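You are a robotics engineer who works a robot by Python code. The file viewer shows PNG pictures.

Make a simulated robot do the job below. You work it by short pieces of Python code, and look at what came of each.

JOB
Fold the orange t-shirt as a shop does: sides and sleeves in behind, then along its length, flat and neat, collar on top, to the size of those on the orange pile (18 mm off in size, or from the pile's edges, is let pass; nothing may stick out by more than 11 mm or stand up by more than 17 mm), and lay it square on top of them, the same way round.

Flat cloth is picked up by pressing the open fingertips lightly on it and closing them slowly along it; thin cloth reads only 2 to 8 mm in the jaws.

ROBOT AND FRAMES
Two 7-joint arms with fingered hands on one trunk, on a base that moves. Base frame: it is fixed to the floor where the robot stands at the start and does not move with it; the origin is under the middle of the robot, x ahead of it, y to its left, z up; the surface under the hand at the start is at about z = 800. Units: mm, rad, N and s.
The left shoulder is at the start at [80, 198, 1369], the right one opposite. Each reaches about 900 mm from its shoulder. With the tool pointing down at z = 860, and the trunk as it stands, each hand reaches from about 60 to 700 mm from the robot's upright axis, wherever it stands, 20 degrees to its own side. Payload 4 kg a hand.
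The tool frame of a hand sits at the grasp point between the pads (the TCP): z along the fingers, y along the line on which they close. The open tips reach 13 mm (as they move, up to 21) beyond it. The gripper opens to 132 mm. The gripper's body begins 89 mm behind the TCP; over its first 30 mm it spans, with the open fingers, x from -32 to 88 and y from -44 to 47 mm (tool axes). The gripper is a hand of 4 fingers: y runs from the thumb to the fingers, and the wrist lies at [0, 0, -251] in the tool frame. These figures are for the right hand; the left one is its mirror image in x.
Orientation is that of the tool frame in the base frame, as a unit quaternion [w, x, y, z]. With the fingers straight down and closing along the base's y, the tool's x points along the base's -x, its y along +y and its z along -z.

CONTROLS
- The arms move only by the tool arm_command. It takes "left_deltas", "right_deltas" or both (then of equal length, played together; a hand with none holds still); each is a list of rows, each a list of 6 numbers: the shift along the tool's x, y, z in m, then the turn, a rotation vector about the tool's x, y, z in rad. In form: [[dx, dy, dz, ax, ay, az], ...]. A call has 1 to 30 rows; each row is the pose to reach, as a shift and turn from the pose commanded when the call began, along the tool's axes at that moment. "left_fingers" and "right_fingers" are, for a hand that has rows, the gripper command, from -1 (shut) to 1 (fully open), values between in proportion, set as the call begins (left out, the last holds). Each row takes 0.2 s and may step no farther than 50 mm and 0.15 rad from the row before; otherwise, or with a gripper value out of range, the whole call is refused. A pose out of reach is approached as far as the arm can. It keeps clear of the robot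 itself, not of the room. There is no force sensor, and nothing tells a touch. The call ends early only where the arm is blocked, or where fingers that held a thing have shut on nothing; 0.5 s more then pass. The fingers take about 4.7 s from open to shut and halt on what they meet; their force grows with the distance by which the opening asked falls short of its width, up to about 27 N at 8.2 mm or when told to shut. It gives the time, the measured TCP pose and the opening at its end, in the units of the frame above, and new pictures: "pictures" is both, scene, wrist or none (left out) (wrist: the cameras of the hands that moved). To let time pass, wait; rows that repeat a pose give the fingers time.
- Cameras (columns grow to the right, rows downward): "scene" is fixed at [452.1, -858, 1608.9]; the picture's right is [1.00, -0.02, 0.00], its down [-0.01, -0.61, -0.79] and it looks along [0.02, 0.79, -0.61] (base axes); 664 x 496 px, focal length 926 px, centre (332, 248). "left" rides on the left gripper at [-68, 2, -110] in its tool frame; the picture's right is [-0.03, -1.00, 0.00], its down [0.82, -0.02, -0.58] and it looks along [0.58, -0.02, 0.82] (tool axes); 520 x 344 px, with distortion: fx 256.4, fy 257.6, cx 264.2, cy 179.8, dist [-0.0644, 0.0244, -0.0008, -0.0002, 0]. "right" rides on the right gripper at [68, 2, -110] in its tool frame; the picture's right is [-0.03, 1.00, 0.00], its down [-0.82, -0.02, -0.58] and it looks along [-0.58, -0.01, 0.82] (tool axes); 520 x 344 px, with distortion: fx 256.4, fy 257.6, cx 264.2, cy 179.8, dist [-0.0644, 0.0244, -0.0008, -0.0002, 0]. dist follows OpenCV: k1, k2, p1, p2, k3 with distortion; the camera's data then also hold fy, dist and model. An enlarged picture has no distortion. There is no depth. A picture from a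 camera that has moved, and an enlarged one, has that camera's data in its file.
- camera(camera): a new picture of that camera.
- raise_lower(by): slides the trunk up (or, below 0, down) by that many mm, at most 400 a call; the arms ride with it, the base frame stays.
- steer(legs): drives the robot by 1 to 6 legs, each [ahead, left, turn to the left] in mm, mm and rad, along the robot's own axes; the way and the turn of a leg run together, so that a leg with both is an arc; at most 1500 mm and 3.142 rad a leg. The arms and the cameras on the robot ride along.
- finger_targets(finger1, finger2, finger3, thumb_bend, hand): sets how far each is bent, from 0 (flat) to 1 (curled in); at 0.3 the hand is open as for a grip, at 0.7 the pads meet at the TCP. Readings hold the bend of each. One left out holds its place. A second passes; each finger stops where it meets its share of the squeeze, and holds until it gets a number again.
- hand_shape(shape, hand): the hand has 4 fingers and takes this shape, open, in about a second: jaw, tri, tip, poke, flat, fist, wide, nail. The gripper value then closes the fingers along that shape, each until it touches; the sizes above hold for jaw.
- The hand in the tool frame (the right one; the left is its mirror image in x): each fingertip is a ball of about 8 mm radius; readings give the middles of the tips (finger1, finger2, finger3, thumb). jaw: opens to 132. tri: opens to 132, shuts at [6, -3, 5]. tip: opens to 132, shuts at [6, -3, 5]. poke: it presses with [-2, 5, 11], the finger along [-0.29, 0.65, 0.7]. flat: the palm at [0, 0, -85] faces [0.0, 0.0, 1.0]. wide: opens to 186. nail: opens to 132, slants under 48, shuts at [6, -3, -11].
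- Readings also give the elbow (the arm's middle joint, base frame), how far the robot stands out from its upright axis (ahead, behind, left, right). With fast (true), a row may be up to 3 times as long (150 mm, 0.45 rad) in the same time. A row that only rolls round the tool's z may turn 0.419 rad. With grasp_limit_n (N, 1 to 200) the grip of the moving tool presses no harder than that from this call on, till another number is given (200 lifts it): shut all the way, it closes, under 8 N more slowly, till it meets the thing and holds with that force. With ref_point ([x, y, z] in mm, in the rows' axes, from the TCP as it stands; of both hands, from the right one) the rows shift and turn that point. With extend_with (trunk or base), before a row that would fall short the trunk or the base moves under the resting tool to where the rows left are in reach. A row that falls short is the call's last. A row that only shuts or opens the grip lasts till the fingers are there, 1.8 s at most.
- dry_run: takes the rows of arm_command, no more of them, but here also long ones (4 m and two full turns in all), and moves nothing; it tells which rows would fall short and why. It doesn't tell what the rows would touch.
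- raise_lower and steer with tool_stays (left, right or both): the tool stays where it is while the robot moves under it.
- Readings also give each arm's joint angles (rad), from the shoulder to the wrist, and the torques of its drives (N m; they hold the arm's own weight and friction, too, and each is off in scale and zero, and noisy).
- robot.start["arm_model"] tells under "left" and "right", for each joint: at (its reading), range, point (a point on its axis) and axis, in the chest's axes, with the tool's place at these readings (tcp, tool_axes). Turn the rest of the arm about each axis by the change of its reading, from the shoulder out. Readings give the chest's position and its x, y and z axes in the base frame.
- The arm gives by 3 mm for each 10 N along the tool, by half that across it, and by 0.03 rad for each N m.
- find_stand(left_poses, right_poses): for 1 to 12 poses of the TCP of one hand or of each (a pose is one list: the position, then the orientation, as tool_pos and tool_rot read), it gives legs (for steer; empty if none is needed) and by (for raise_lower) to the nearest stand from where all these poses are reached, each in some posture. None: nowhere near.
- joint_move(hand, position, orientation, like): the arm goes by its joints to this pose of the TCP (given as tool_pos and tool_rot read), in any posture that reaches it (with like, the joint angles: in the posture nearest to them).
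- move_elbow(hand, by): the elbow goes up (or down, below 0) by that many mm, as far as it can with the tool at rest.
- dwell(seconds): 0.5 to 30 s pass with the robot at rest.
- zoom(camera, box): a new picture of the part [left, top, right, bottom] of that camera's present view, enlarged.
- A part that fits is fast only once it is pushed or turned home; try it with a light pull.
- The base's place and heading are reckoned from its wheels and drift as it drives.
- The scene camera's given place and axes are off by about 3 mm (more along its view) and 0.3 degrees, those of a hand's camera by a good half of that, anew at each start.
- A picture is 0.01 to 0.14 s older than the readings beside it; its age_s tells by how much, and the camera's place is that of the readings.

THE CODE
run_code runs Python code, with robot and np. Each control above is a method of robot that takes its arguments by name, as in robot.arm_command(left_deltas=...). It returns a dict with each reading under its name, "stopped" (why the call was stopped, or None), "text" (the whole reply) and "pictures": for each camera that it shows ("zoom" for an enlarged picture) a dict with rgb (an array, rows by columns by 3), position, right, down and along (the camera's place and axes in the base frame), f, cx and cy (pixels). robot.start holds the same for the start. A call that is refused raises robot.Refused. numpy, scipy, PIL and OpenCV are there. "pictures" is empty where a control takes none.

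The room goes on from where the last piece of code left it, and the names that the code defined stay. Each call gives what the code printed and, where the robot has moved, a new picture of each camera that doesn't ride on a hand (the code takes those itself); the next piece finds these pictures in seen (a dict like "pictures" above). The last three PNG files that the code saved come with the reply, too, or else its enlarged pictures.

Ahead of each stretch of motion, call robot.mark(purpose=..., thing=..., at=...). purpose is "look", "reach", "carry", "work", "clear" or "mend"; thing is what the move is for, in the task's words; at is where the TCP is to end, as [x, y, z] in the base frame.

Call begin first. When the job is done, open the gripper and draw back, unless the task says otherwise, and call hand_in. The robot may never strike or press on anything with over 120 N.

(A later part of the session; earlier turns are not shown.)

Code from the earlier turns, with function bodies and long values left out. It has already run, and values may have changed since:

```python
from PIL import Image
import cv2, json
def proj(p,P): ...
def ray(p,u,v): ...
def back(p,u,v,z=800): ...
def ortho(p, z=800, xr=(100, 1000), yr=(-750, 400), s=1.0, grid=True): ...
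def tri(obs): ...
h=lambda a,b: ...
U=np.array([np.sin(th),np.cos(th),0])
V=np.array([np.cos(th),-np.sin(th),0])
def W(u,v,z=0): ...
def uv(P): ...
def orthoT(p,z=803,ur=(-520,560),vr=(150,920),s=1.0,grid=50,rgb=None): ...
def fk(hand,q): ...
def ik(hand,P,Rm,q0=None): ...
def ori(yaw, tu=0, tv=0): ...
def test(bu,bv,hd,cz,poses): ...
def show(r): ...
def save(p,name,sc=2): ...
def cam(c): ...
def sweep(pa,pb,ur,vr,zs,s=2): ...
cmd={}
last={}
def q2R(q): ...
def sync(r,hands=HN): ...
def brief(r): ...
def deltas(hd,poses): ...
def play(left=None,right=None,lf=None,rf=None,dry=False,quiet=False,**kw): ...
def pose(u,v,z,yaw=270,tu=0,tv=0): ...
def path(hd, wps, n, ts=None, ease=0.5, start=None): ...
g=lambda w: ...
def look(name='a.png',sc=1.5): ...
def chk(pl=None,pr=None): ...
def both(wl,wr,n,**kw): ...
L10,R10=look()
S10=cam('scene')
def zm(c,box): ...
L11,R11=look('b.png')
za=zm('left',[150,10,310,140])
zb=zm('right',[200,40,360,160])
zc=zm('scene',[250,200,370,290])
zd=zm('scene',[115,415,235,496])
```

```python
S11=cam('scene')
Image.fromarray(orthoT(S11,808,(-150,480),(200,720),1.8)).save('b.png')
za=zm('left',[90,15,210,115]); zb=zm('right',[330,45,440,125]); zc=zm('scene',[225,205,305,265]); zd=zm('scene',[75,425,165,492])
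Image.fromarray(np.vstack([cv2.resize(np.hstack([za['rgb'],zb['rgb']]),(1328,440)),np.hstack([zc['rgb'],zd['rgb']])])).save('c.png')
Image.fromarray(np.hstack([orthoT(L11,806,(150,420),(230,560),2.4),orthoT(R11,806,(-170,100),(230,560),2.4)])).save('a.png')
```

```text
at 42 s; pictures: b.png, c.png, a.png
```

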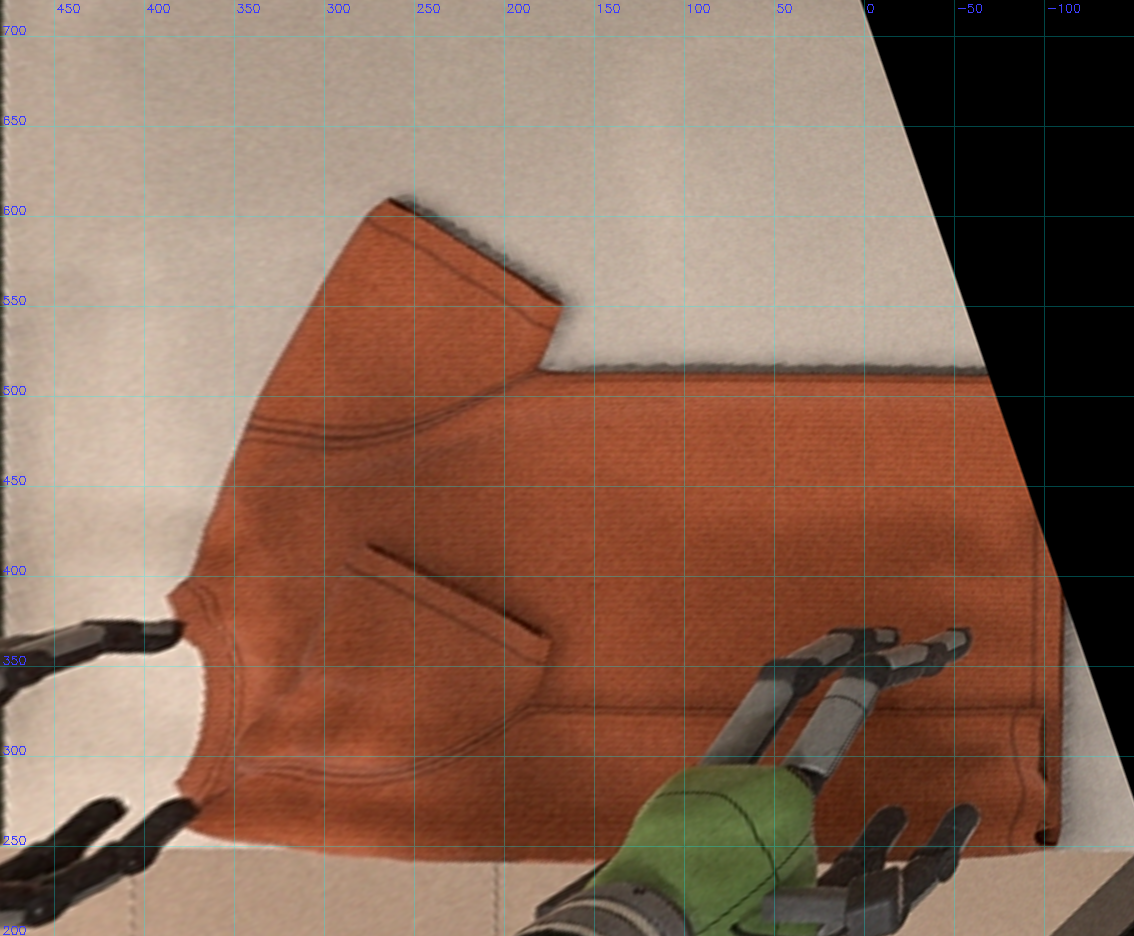

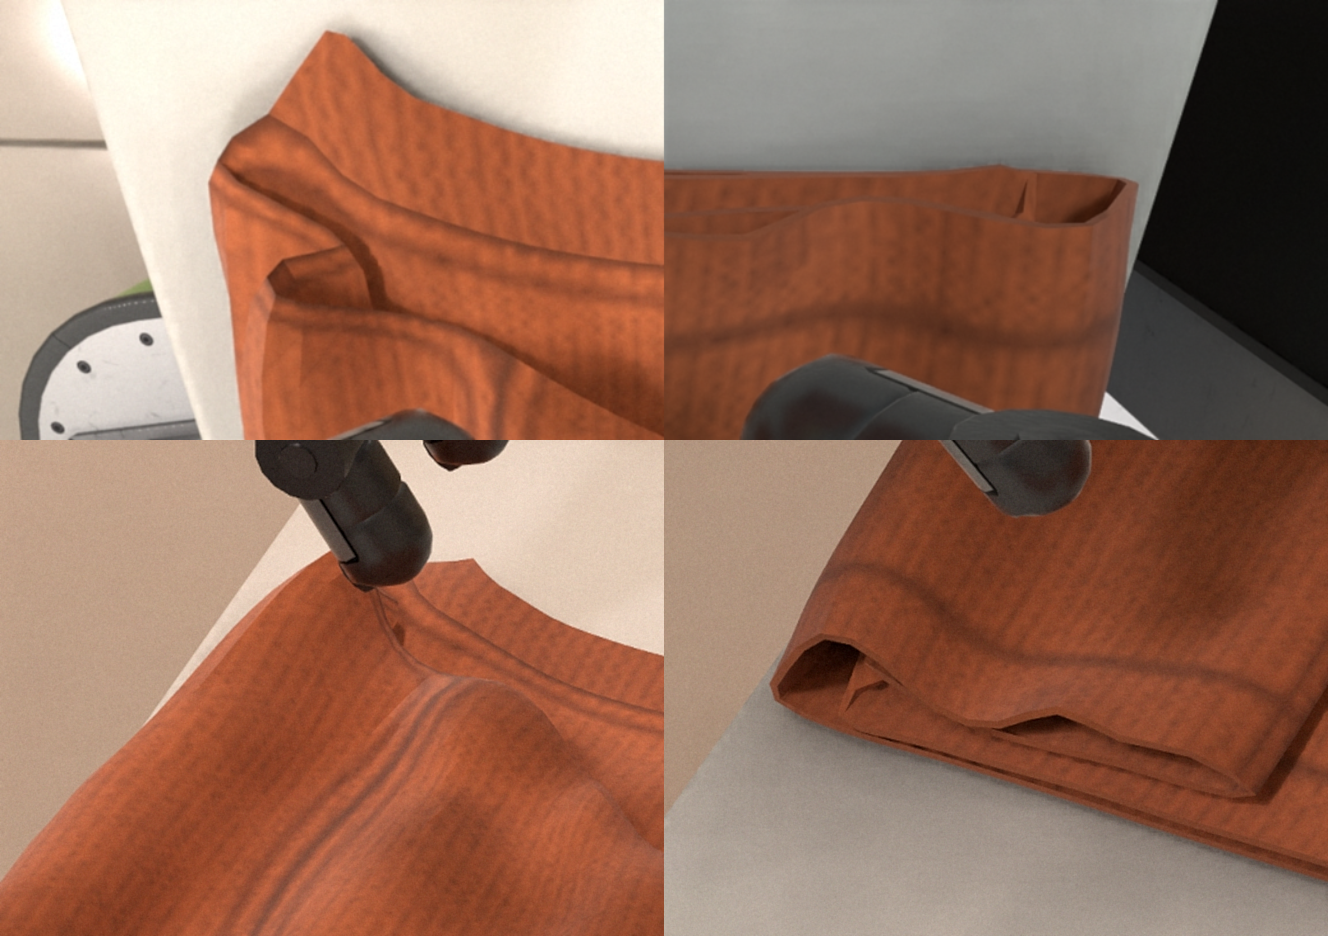

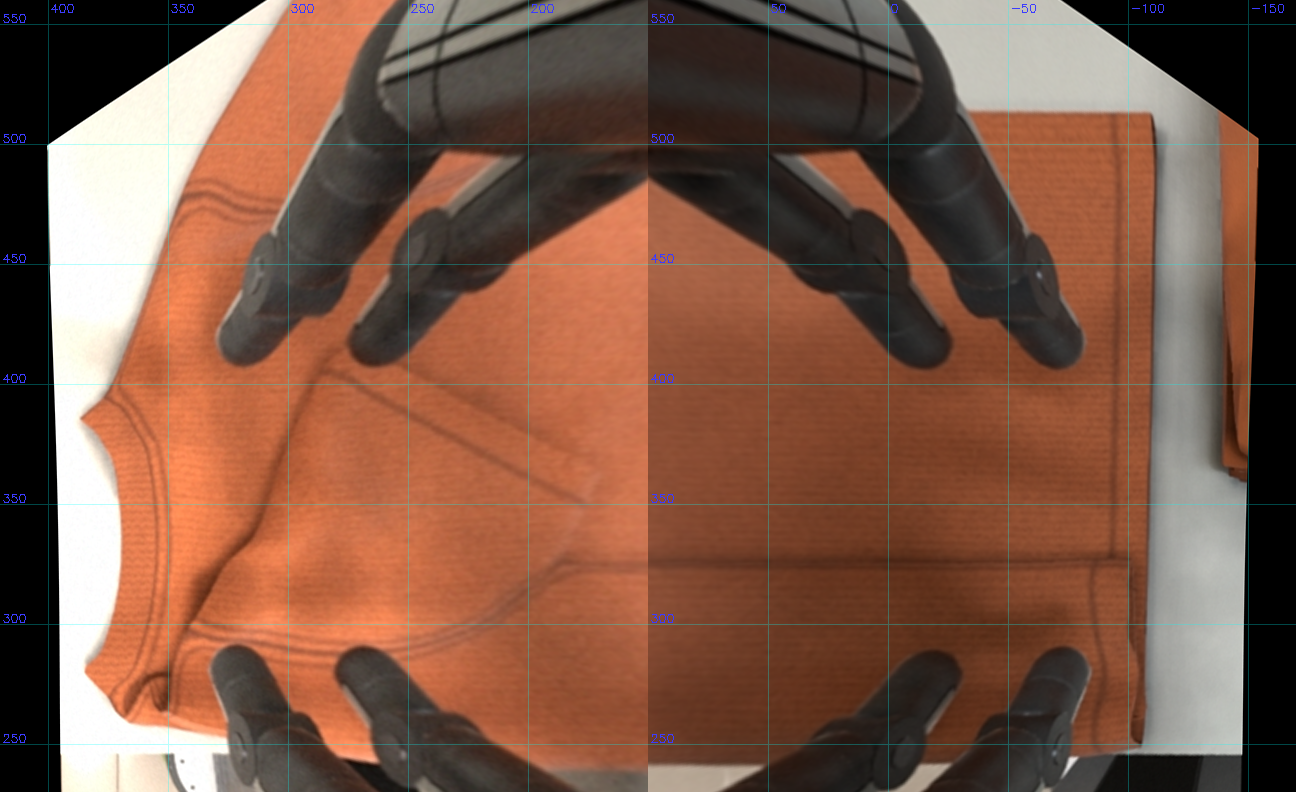

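```python
robot.mark(purpose='reach',thing='orange t-shirt: far sleeve and far hem corner',at=W(244,574,816).round().tolist())
r=both([pose(285,470,880),pose(244,574,850)],[pose(-80,420,875),pose(-80,489,850)],10,ease=.8,lf=g(32),rf=g(32))
L12,R12=look('b.png')
Image.fromarray(np.hstack([orthoT(L12,804,(130,340),(470,670),3.2,25),orthoT(R12,804,(-150,60),(400,600),3.2,25)])).save('a.png')
```

```text
t 45.2 stopped None chest [65.7, -35.3, 1308.7]
left uvz [244.5 574.1 849.1] err [ 0.5  0.1 -0.9] rot [-0.002 -0.001 -0.004] w 31.4 tips [[-18.1, 24.1, 5.0], [17.6, 24.0, 4.4], [17.8, -23.2, 4.8], [-17.6, -24.6, 5.3]] 
   q [-0.014, 0.075, 0.623, 1.208, 2.199, 2.443, -1.054] tq [0.49, 12.39, 11.17, 6.96, -0.03, 0.11, -0.06]
right uvz [-79.5 489.3 849.8] err [ 0.5  0.3 -0.2] rot [0.002 0.001 0.001] w 32.2 tips [[18.4, 23.3, 5.2], [-18.0, 23.8, 5.9], [-18.2, -22.9, 4.2], [19.0, -23.5, 4.6]] 
   q [-0.236, -0.457, 0.942, 1.452, 2.145, 2.517, -0.639] tq [-0.15, 7.01, 11.26, 6.83, -0.08, -0.07, -0.02]
at 45 s; pictures: scene, b.png, a.png
```

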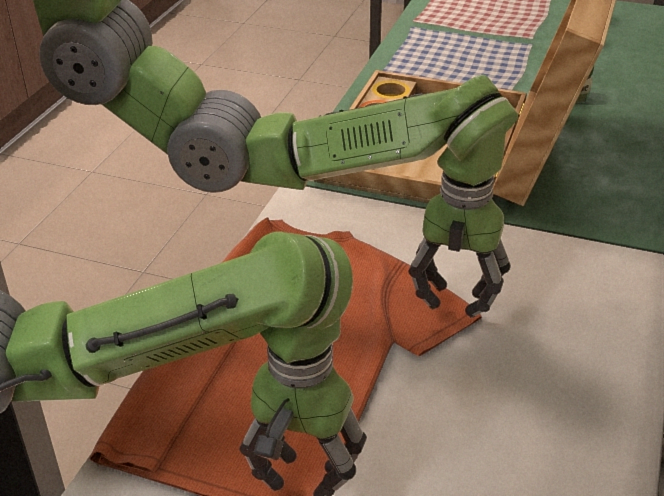

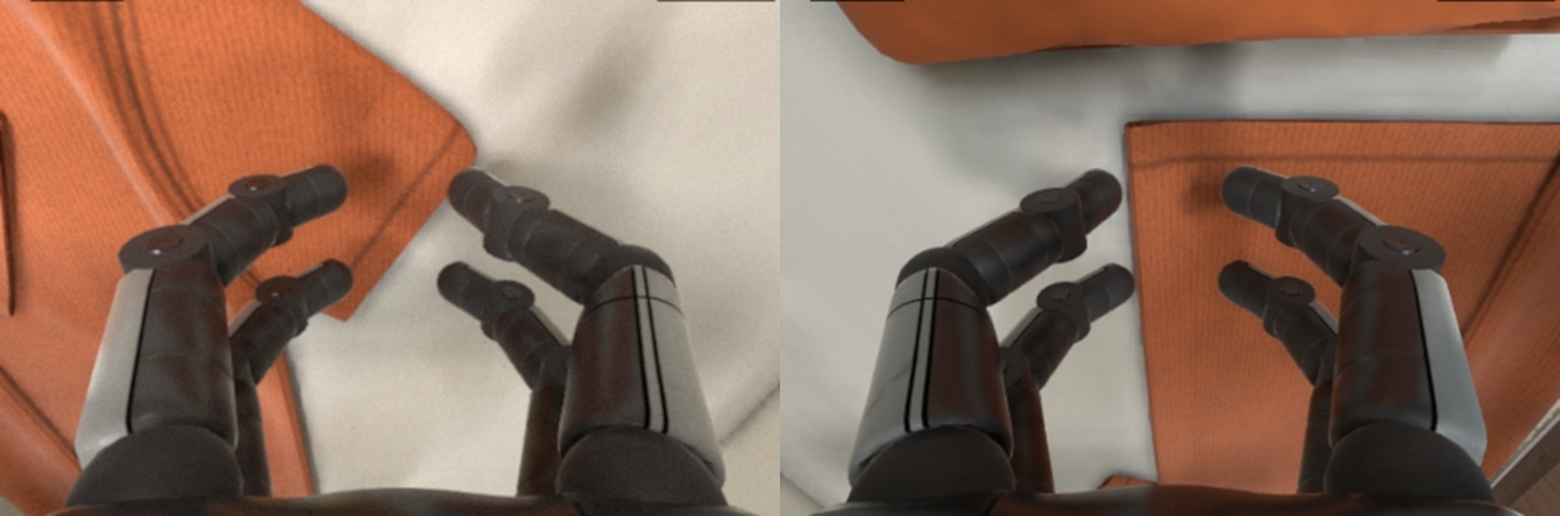

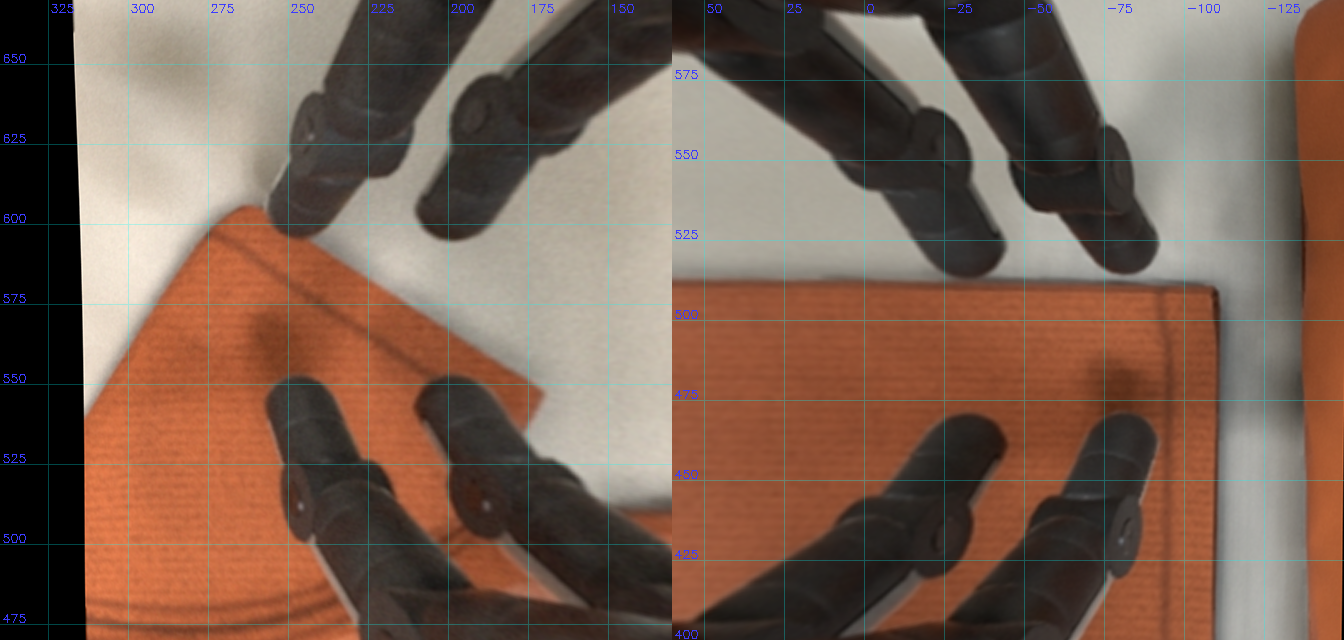

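```python
r=both([pose(243.5,576,813.3)],[pose(-80.5,488,813)],5,ease=1)
r=play([cmd['left']]*3,[cmd['right']]*3,lf=-1,rf=-1,grasp_limit_n=10)
L13,R13=look('a.png')
```

```text
t 46.7 stopped None chest [64.0, -35.0, 1309.0]
left uvz [243.5 576.4 815.6] err [0.  0.4 2.3] rot [-0.003  0.    -0.004] w 31.6 tips [[-18.1, 24.1, 5.0], [17.6, 24.0, 4.4], [17.8, -23.2, 4.8], [-17.6, -24.6, 5.3]] 
   q [-0.016, 0.112, 0.515, 1.192, 2.311, 2.285, -0.942] tq [0.18, 10.55, 9.74, 4.61, 0.06, 0.06, -0.05]
right uvz [-80.  488.2 815.8] err [0.5 0.2 2.8] rot [0.002 0.001 0.001] w 32.5 tips [[18.4, 23.3, 5.2], [-18.2, 22.3, 5.2], [-18.2, -22.9, 4.2], [19.0, -23.5, 4.6]] 
   q [-0.234, -0.408, 0.803, 1.468, 2.253, 2.374, -0.534] tq [0.26, 5.37, 9.0, 5.3, -0.08, -0.16, -0.01]
t 49.3 stopped None chest [63.9, -35.0, 1308.8]
left uvz [243.4 577.  816.5] err [-0.1  1.   3.2] rot [-0.006  0.001 -0.004] w 0.0 tips [[-18.5, 11.6, 5.0], [18.6, 10.4, 6.7], [17.9, -6.2, 6.0], [-17.4, -5.1, 6.2]] 
   q [-0.016, 0.113, 0.517, 1.19, 2.309, 2.286, -0.944] tq [0.36, 9.39, 8.94, 4.47, 0.0, -0.06, -0.01]
right uvz [-79.4 488.7 816.1] err [1.1 0.7 3.1] rot [0.    0.003 0.001] w 0.0 tips [[18.4, 13.1, 4.8], [-17.9, 9.9, 6.7], [-18.9, -7.8, 5.5], [19.2, -4.2, 5.5]] 
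   q [-0.234, -0.407, 0.803, 1.468, 2.253, 2.372, -0.532] tq [-0.08, 4.24, 7.96, 4.88, -0.24, -0.23, 0.0]
at 50 s; pictures: scene, a.png
```

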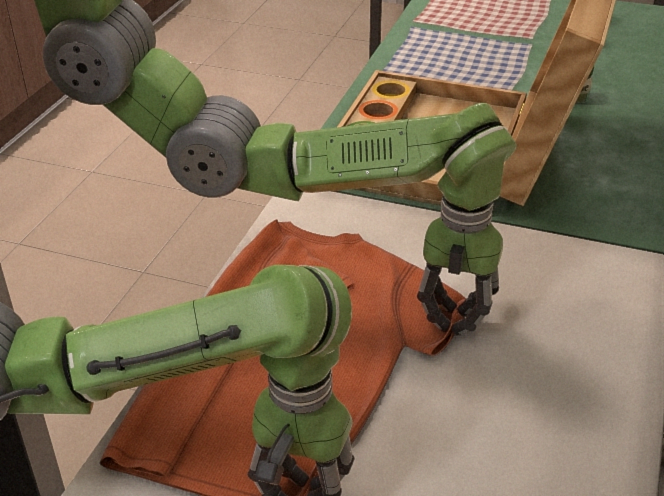

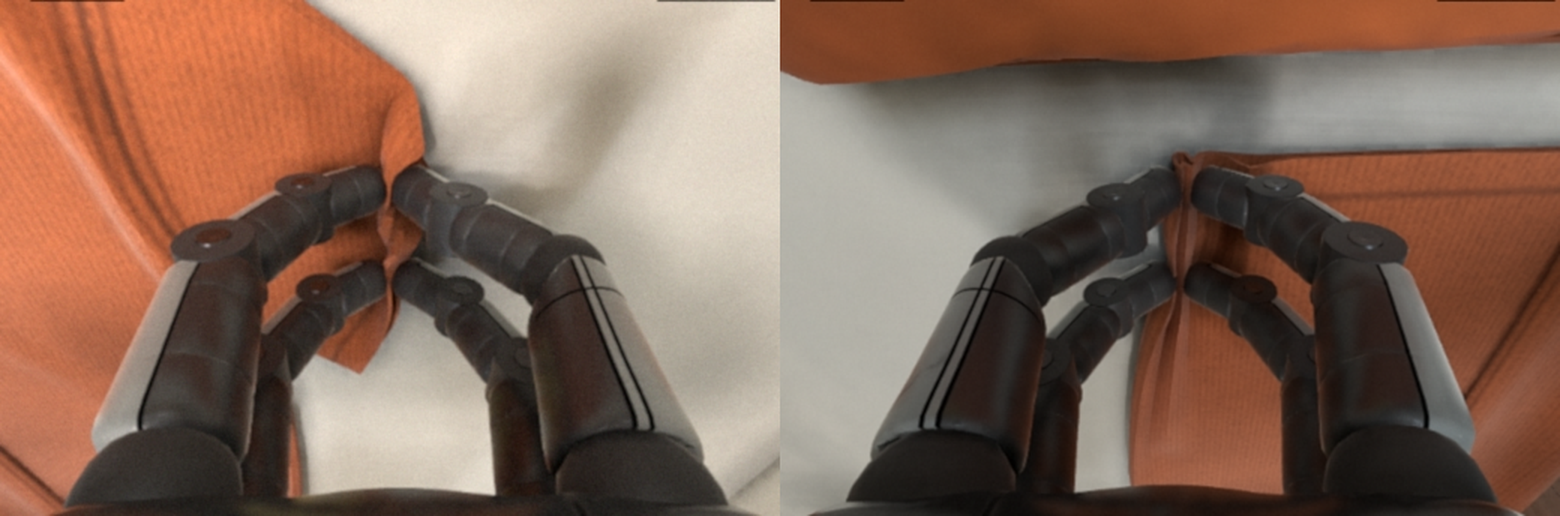

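```python
def dn(psi):
    p=np.radians(psi); return np.array([np.sin(p),np.cos(p)]),np.array([-np.cos(p),np.sin(p)])
def sp(H,psi,a,b,z,yaw=0,td=0,tn=0):
    # pose in shirt axes; yaw 0 = closing across the shirt (as now); td,tn lean of wrist
    d,n=dn(psi); p=np.array(H)+a*d+b*n; t=td*d+tn*n
    return pose(p[0],p[1],z,yaw=180+psi+yaw,tu=t[0],tv=t[1])
def ab(H,psi,P):
    d,n=dn(psi); q=uv(P)[:2]-np.array(H); return np.array([q@d,q@n,P[2]]).round(1)
def orthoS(p,H,psi,z=808,ar=(-40,540),br=(-140,320),s=1.9,grid=50):
    d,n=dn(psi); bs=np.arange(br[1],br[0],-1/s); as_=np.arange(ar[1],ar[0],-1/s)
    B,A=np.meshgrid(bs,as_,indexing='ij')
    Uu=H[0]+A*d[0]+B*n[0]; Vv=H[1]+A*d[1]+B*n[1]
    q=proj(p,Uu[...,None]*U+Vv[...,None]*V+np.array([0,0,z])).astype(np.float32)
    im=np.ascontiguousarray(cv2.remap(p['rgb'],q[...,0],q[...,1],cv2.INTER_CUBIC)); ov=im.copy()
    gb=range(int(np.ceil(br[0]/grid)*grid),br[1],grid); ga=range(int(np.ceil(ar[0]/grid)*grid),ar[1],grid)
    for b in gb: r_=int(round((br[1]-b)*s)); cv2.line(ov,(0,r_),(im.shape[1],r_),(0,255,255),1)
    for a in ga: c=int(round((ar[1]-a)*s)); cv2.line(ov,(c,0),(c,im.shape[0]),(0,255,255),1)
    im=cv2.addWeighted(im,.75,ov,.25,0)
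    for b in gb: cv2.putText(im,str(b),(2,int((br[1]-b)*s)-2),0,0.4,(60,60,255),1)
    for a in ga: cv2.putText(im,str(a),(int((ar[1]-a)*s)+2,12),0,0.4,(60,60,255),1)
    return im
robot.mark(purpose='work',thing='orange t-shirt: fold the second side and sleeve in',at=W(5,385,830).round().tolist())
H0=np.array([-109,347.]); H=np.array([-35,385.]); PS=72
Hm=H-22*dn(PS)[1]
N=20; pl=[];pr=[]
for i in range(1,N+1):
    s=i/N; s=.5*s+.5*(.5-.5*np.cos(np.pi*s))
    k=np.clip((s-.04)/.8,0,1); k2=np.clip((s-.7)/.3,0,1)
    Hs=H0+(Hm-H0)*k+(H-Hm)*k2; ps=90+(PS-90)*k; z=min(1,i/2)
    pl.append(sp(Hs,ps,353,229,813.3+11*z,tn=-8*k)); pr.append(sp(Hs,ps,28.5,141,813+11*z))
ok,t=chk(pl,pr); print(ok,t)
if ok:
    r=play(pl,pr); L14,R14=look('a.png'); S14=cam('scene'); Image.fromarray(orthoS(S14,H,PS)).save('b.png')
```

```text
True 
t 53.8 stopped None chest [66.8, -35.5, 1308.7]
left uvz [230.1 712.4 823.5] err [ 0.2  0.5 -0.8] rot [ 0.    -0.001 -0.003] w 0.0 tips [[-18.5, 11.6, 5.0], [18.6, 10.4, 6.7], [17.9, -6.2, 6.0], [-17.4, -5.1, 6.2]] 
   q [-0.04, 0.606, 0.237, 0.806, 2.616, 1.84, -0.981] tq [0.22, 17.75, 12.97, 6.74, 0.04, -0.17, -0.03]
right uvz [-51.1 528.1 823.8] err [ 0.4  0.2 -0.2] rot [ 0.006 -0.003  0.004] w 0.0 tips [[18.4, 13.1, 4.8], [-17.9, 9.9, 6.7], [-18.9, -7.8, 5.5], [17.8, -4.0, 6.5]] 
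   q [-0.271, -0.213, 0.735, 1.361, 2.22, 2.416, -0.216] tq [0.06, 9.42, 11.27, 7.12, -0.03, -0.14, -0.01]
at 54 s; pictures: scene, a.png, b.png
```

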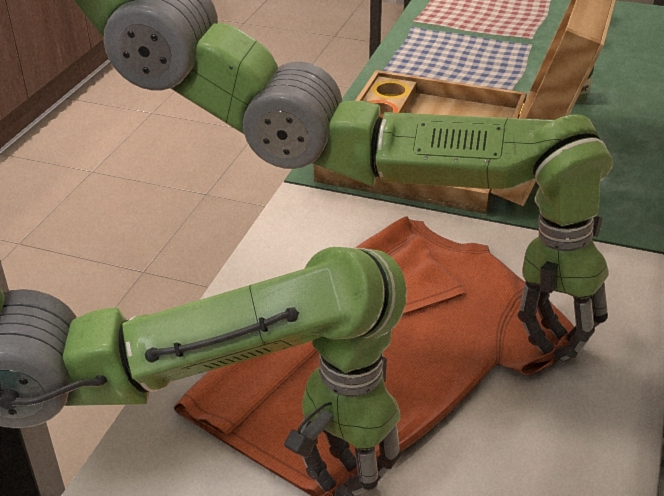

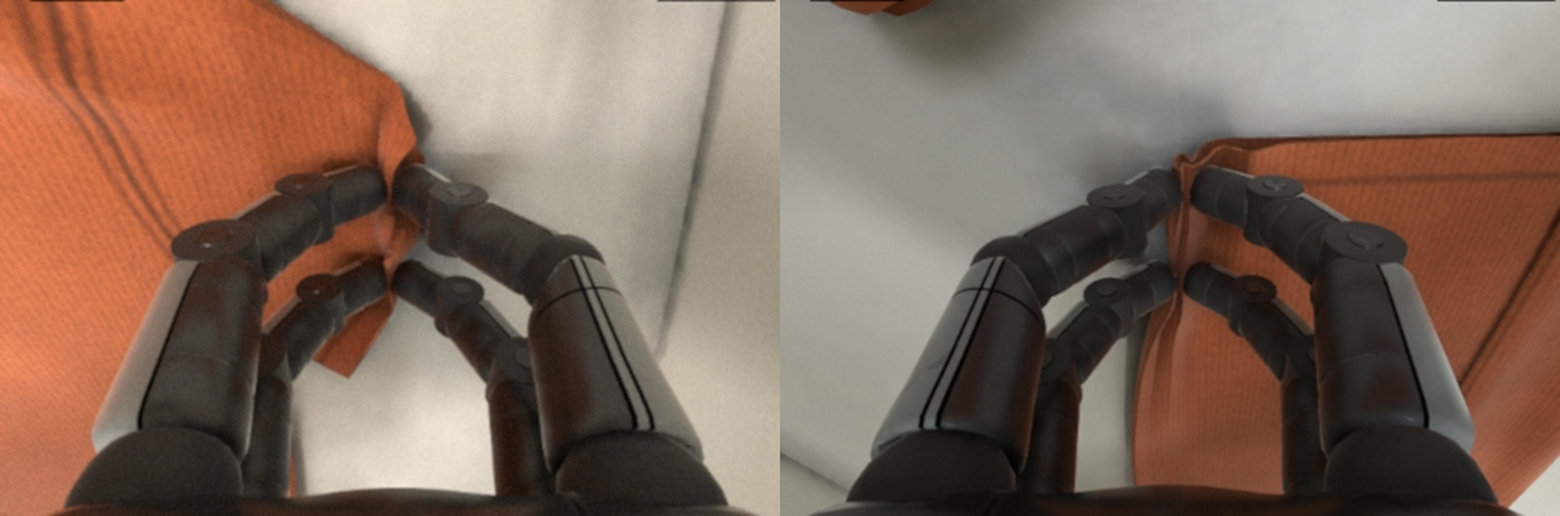

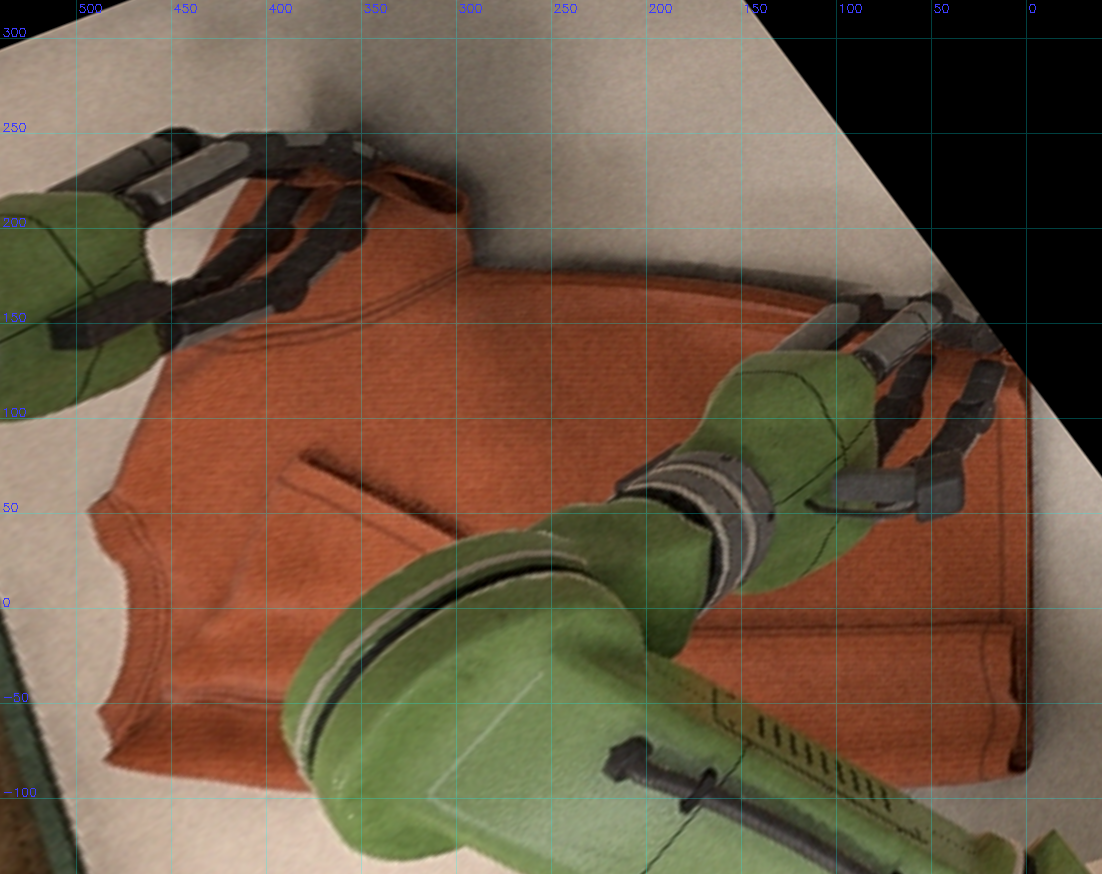

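```python
wl=[sp(H,PS,353,190,872,tn=-9),sp(H,PS,353,135,918,tn=-10),sp(H,PS,353,85,928,tn=-11),sp(H,PS,353,25,892,tn=-12),sp(H,PS,353,-29,840,tn=-12)]
wr=[sp(H,PS,28.5,129,840),sp(H,PS,28.5,108,852,tn=-3),sp(H,PS,28.5,88,854,tn=-6),sp(H,PS,28.5,68,843,tn=-9),sp(H,PS,28.5,53,830,tn=-12)]
r=both(wl,wr,22,ts=[.2,.42,.57,.79,1],ease=.5)
L15,R15=look('a.png'); S15=cam('scene'); Image.fromarray(orthoS(S15,H,PS)).save('b.png')
Image.fromarray(np.hstack([orthoS(L15,H,PS,808,(250,480),(-130,130),3,25),orthoS(R15,H,PS,808,(-40,190),(-130,130),3,25)])).save('c.png')
```

```text
t 58.7 stopped None chest [64.8, -34.7, 1308.7]
left uvz [310.6 466.6 838.9] err [ 0.9  0.1 -1.1] rot [0.003 0.003 0.002] w 0.0 tips [[-18.5, 9.8, 6.5], [18.6, 10.4, 6.7], [17.9, -6.2, 6.0], [-17.4, -5.1, 6.2]] 
   q [0.3, -0.393, 0.705, 1.642, 2.471, 2.253, -1.504] tq [0.56, 6.1, 10.68, 6.63, 0.0, 0.03, -0.09]
right uvz [-23.7 444.4 829.6] err [ 0.5  0.2 -0.4] rot [ 0.004 -0.004  0.002] w 0.0 tips [[18.4, 13.1, 4.8], [-17.9, 9.9, 6.7], [-18.9, -7.8, 5.5], [17.8, -4.0, 6.5]] 
   q [-0.59, -0.48, 0.684, 1.724, 2.121, 2.293, 0.134] tq [-0.07, 4.41, 9.52, 7.45, -0.17, -0.3, 0.03]
at 59 s; pictures: scene, a.png, b.png, c.png
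```

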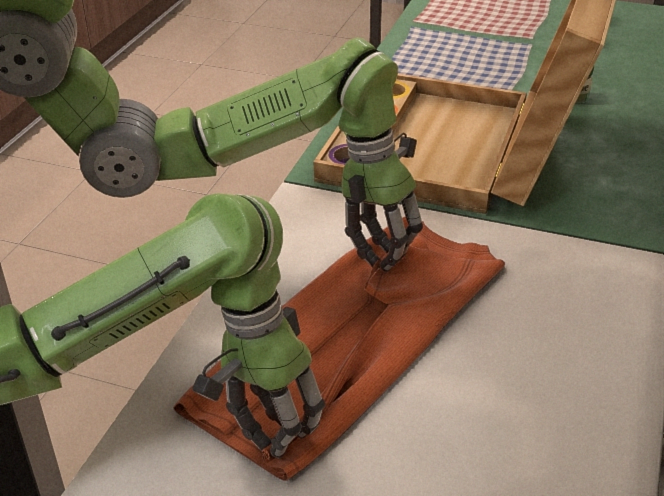

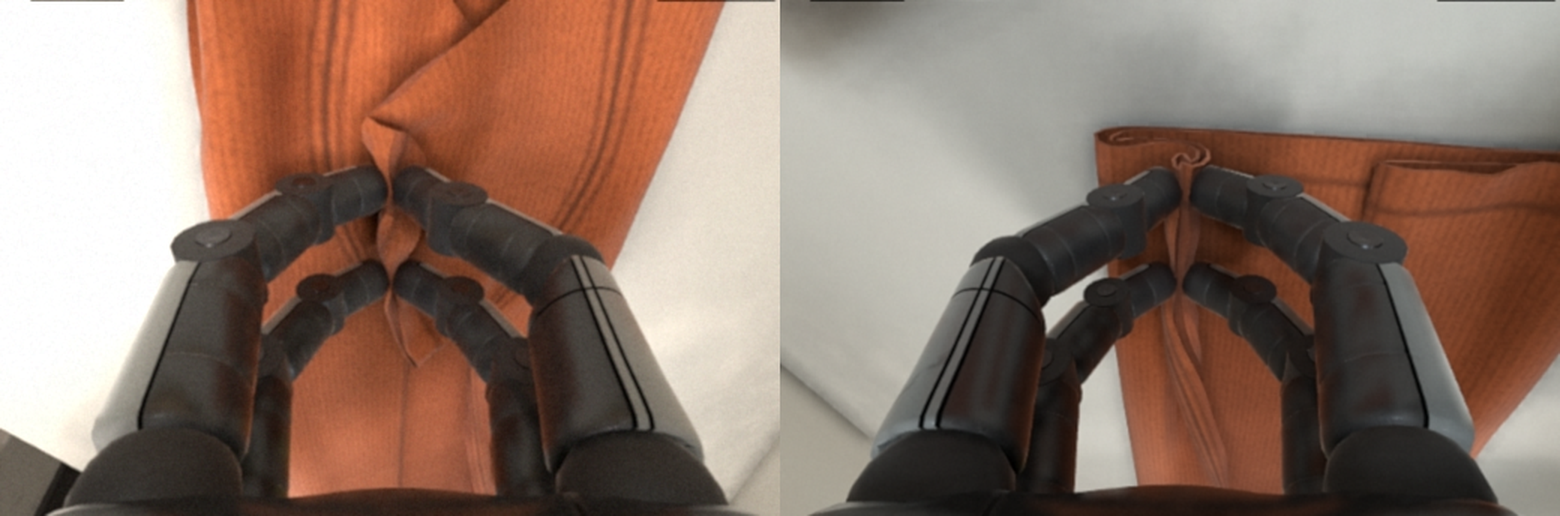

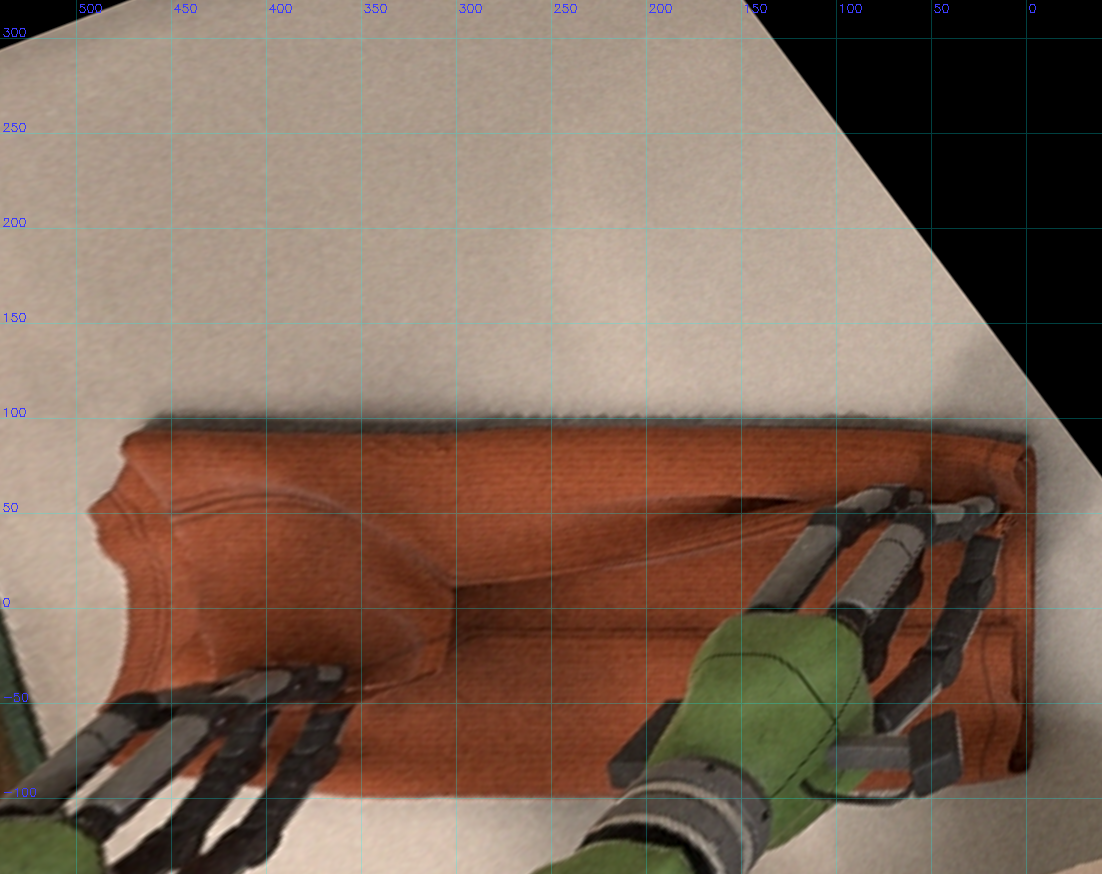

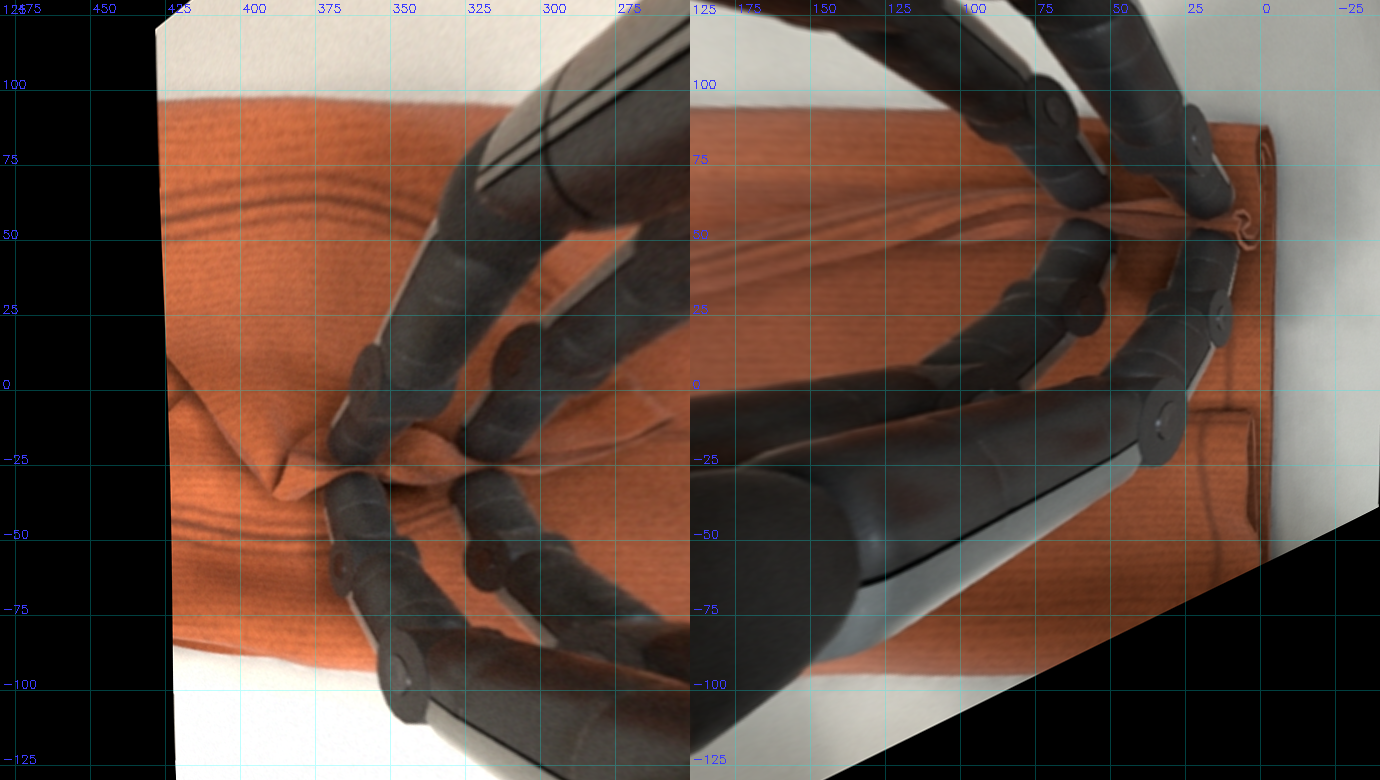

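```python
robot.mark(purpose='clear',thing='orange t-shirt',at=sp(H,PS,28.5,35,885)[0].round().tolist())
wl=[sp(H,PS,353,-35,838,tn=-12),sp(H,PS,353,-45,846,tn=-10),sp(H,PS,353,-50,890,tn=-8)]
wr=[sp(H,PS,28.5,48,830,tn=-12),sp(H,PS,28.5,38,838,tn=-9),sp(H,PS,28.5,33,885,tn=-5)]
r=both(wl,wr,11,ts=[.33,.66,1],ease=.3,lf=g(42),rf=g(42))
L16,R16=look('a.png'); S16=cam('scene'); Image.fromarray(orthoS(S16,H,PS,br=(-160,160),s=2.2)).save('b.png')
z=zm('scene',[160,190,540,496]); save(z,'c.png',2)
```

```text
t 61.4 stopped None chest [64.7, -34.7, 1308.7]
left uvz [316.9 447.  889.6] err [ 0.7  0.4 -0.4] rot [-0.002 -0.001  0.002] w 43.0 tips [[-17.5, 28.7, 4.9], [18.3, 30.2, 6.0], [18.4, -29.7, 4.1], [-19.5, -29.0, 5.9]] 
   q [0.311, -0.487, 0.951, 1.6, 2.217, 2.557, -1.731] tq [0.35, 5.96, 11.22, 6.17, 0.01, 0.13, -0.07]
right uvz [-17.4 424.9 885.3] err [ 0.7 -0.3  0.3] rot [ 0.002 -0.004  0.003] w 43.0 tips [[17.5, 28.9, 5.0], [-18.5, 29.1, 4.6], [-17.7, -28.5, 4.6], [18.5, -28.8, 5.1]] 
   q [-0.564, -0.585, 0.995, 1.635, 1.943, 2.662, -0.154] tq [-0.51, 5.32, 10.53, 6.61, -0.18, -0.15, -0.01]
at 61 s; pictures: scene, a.png, b.png, c.png
```

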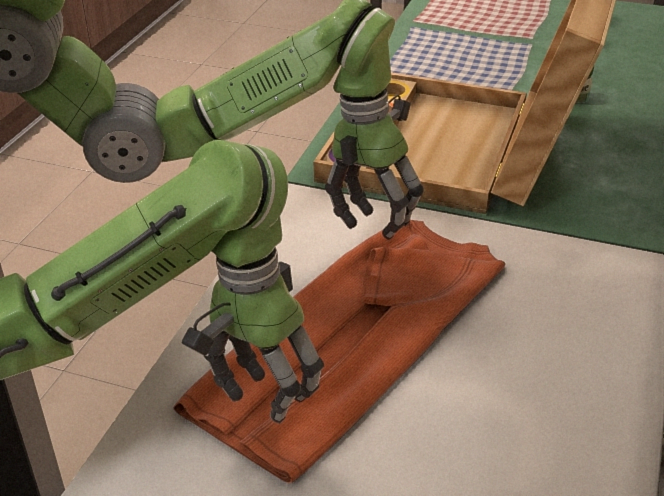

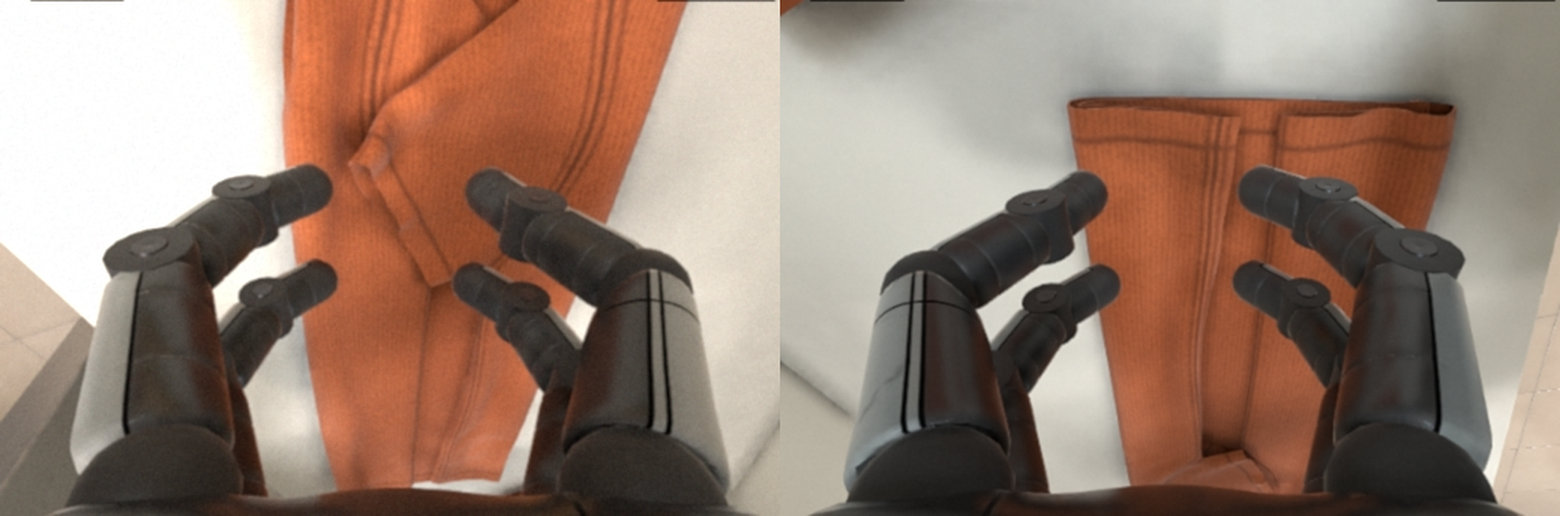

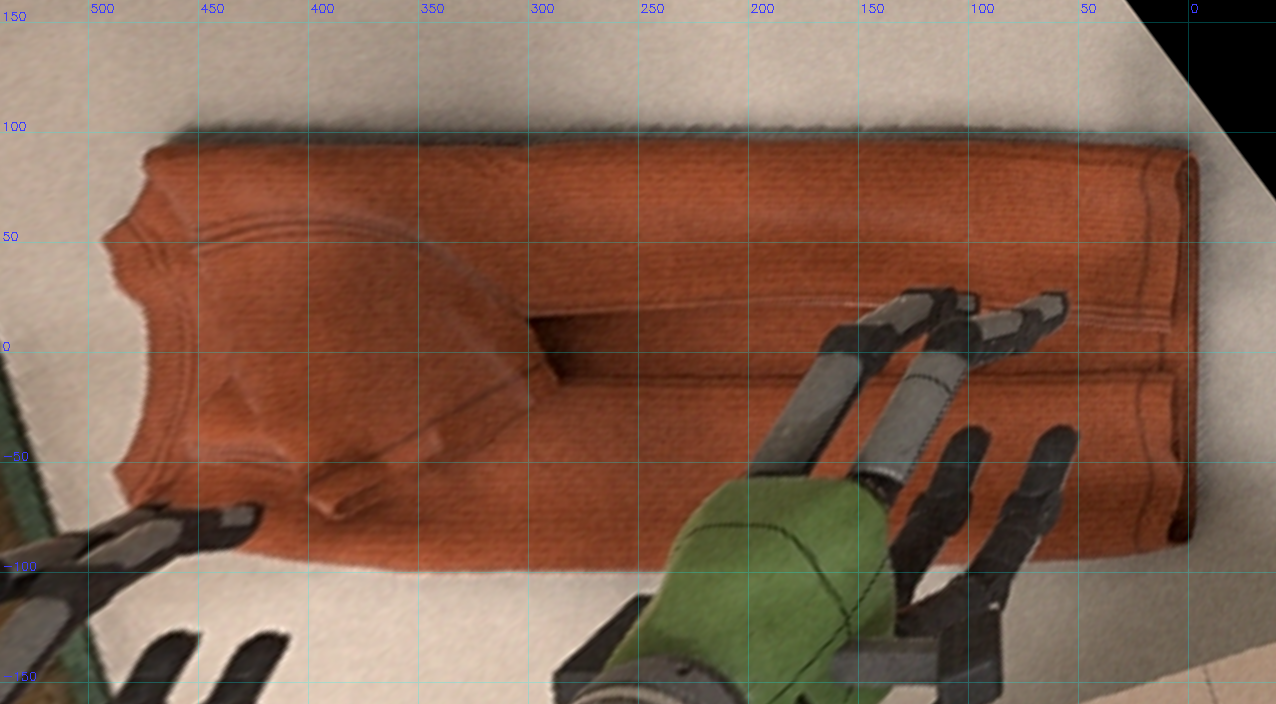

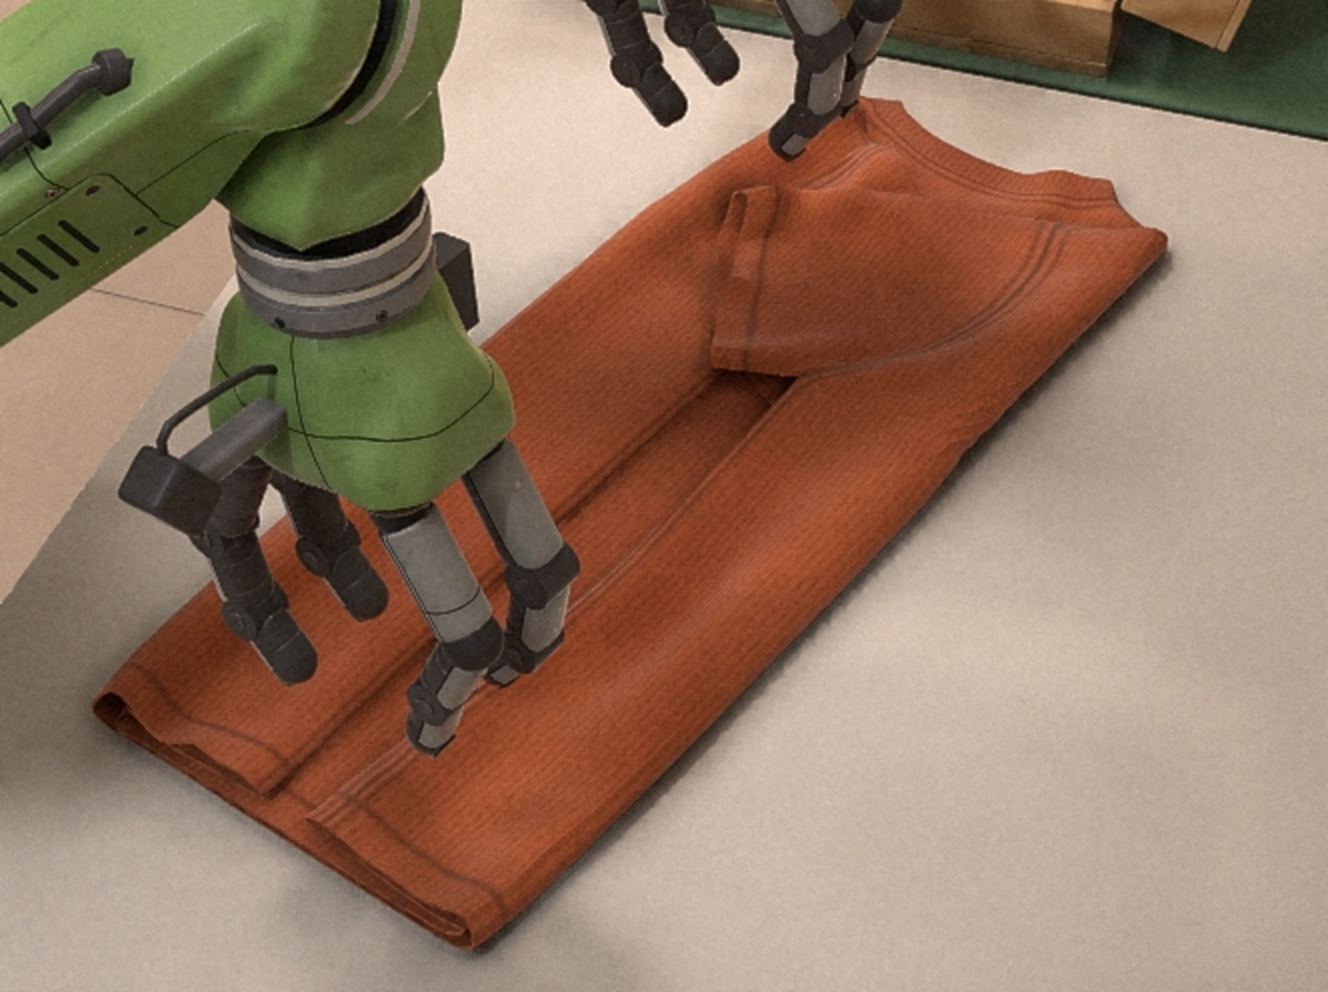

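```python
for t in (3,5,7,10):
    pl=[sp(H,PS,31,-61,865,90,tn=-t),sp(H,PS,31,-61,816,90,tn=-t),sp(H,PS,35,-61,945,90,tn=-t-4),sp(H,PS,115,-61,975,90,tn=-t-6),sp(H,PS,200,-61,930,90,tn=-t-3),sp(H,PS,294,-61,845,90,tn=-t)]
    pr=[sp(H,PS,31,64,865,90,tn=t),sp(H,PS,31,64,816,90,tn=t),sp(H,PS,35,64,945,90,tn=t,td=-8),sp(H,PS,115,64,975,90,tn=t,td=-12),sp(H,PS,200,64,930,90,tn=t,td=-5),sp(H,PS,294,64,845,90,tn=t)]
    print(t,chk(pl,pr))
```

```text
3 (True, '')
5 (True, '')
7 (True, '')
10 (True, '')
at 61 s; pictures: scene
```

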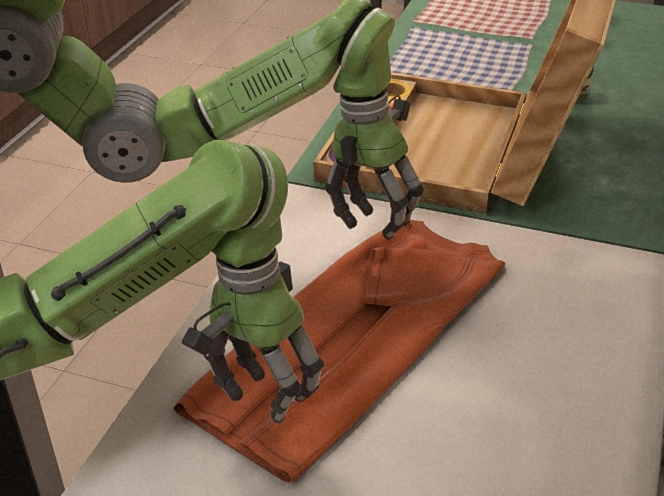

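```python
for hb,t in ((20,0),(45,0),(55,0),(62,0),(50,5),(55,5)):
    pl=[sp(H,PS,31,-hb,865,90,tn=-t)]; pr=[sp(H,PS,31,hb,865,90,tn=t)]
    print(hb,t,chk(pl,pr))
c=uv(last['chest position']); print(c)
def U6(a,b,z,yaw,tn,td=0):
    d,n=dn(PS); p=H+a*d+b*n; t=td*d+tn*n; return (p[0],p[1],z,180+PS+yaw,t[0],t[1])
test(c[0],c[1],7.05,c[2],[(f't{t}',U6(31,-61,816,90,-t),U6(31,64,816,90,t)) for t in (0,5,8)])
```

```text
20 0 (False, 'left hand would fall short: row 1 (row 1: the arm would meet the other arm; short by 84.0 mm and 0.401 rad; no clear posture reaches the last pose from here; it does with the base 100.0 mm ahead and 0.0 to the left; it does with the tool turned by [-0.314, -0.419, 0.0] rad about the base axes; with extend_with the robot looks for a place from which the rows are in reach)\n')
45 0 (False, 'left hand would fall short: row 1 (row 1: the arm would meet the other arm; short by 17.0 mm and 0.087 rad; no clear posture reaches the last pose from here; it does with the base 100.0 mm ahead and 0.0 to the left; it does with the tool turned by [-0.157, -0.209, 0.0] rad about the base axes; with extend_with the robot looks for a place from which the rows are in reach)\n')
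55 0 (True, '')
62 0 (True, '')
50 5 (True, '')
55 5 (True, '')
[ -10.47863067   72.66621154 1308.7       ]
t0         0.0 [-0.8 -0.5  0.7  1.8  2.2  2.4  1. ] |   0.0 [-0.4 -0.7  1.3  1.1  2.4  2.1 -1.4] gap 95
t5         0.0 [-0.9 -0.6  0.6  1.8  2.3  2.3  1.1] |   0.0 [-0.4 -0.6  1.3  1.   2.4  2.2 -1.5] gap 122
t8         0.0 [-0.9 -0.6  0.6  1.9  2.3  2.2  1.2] |   0.0 [-0.4 -0.6  1.3  1.   2.5  2.2 -1.6] gap 137
at 61 s; pictures: scene
```

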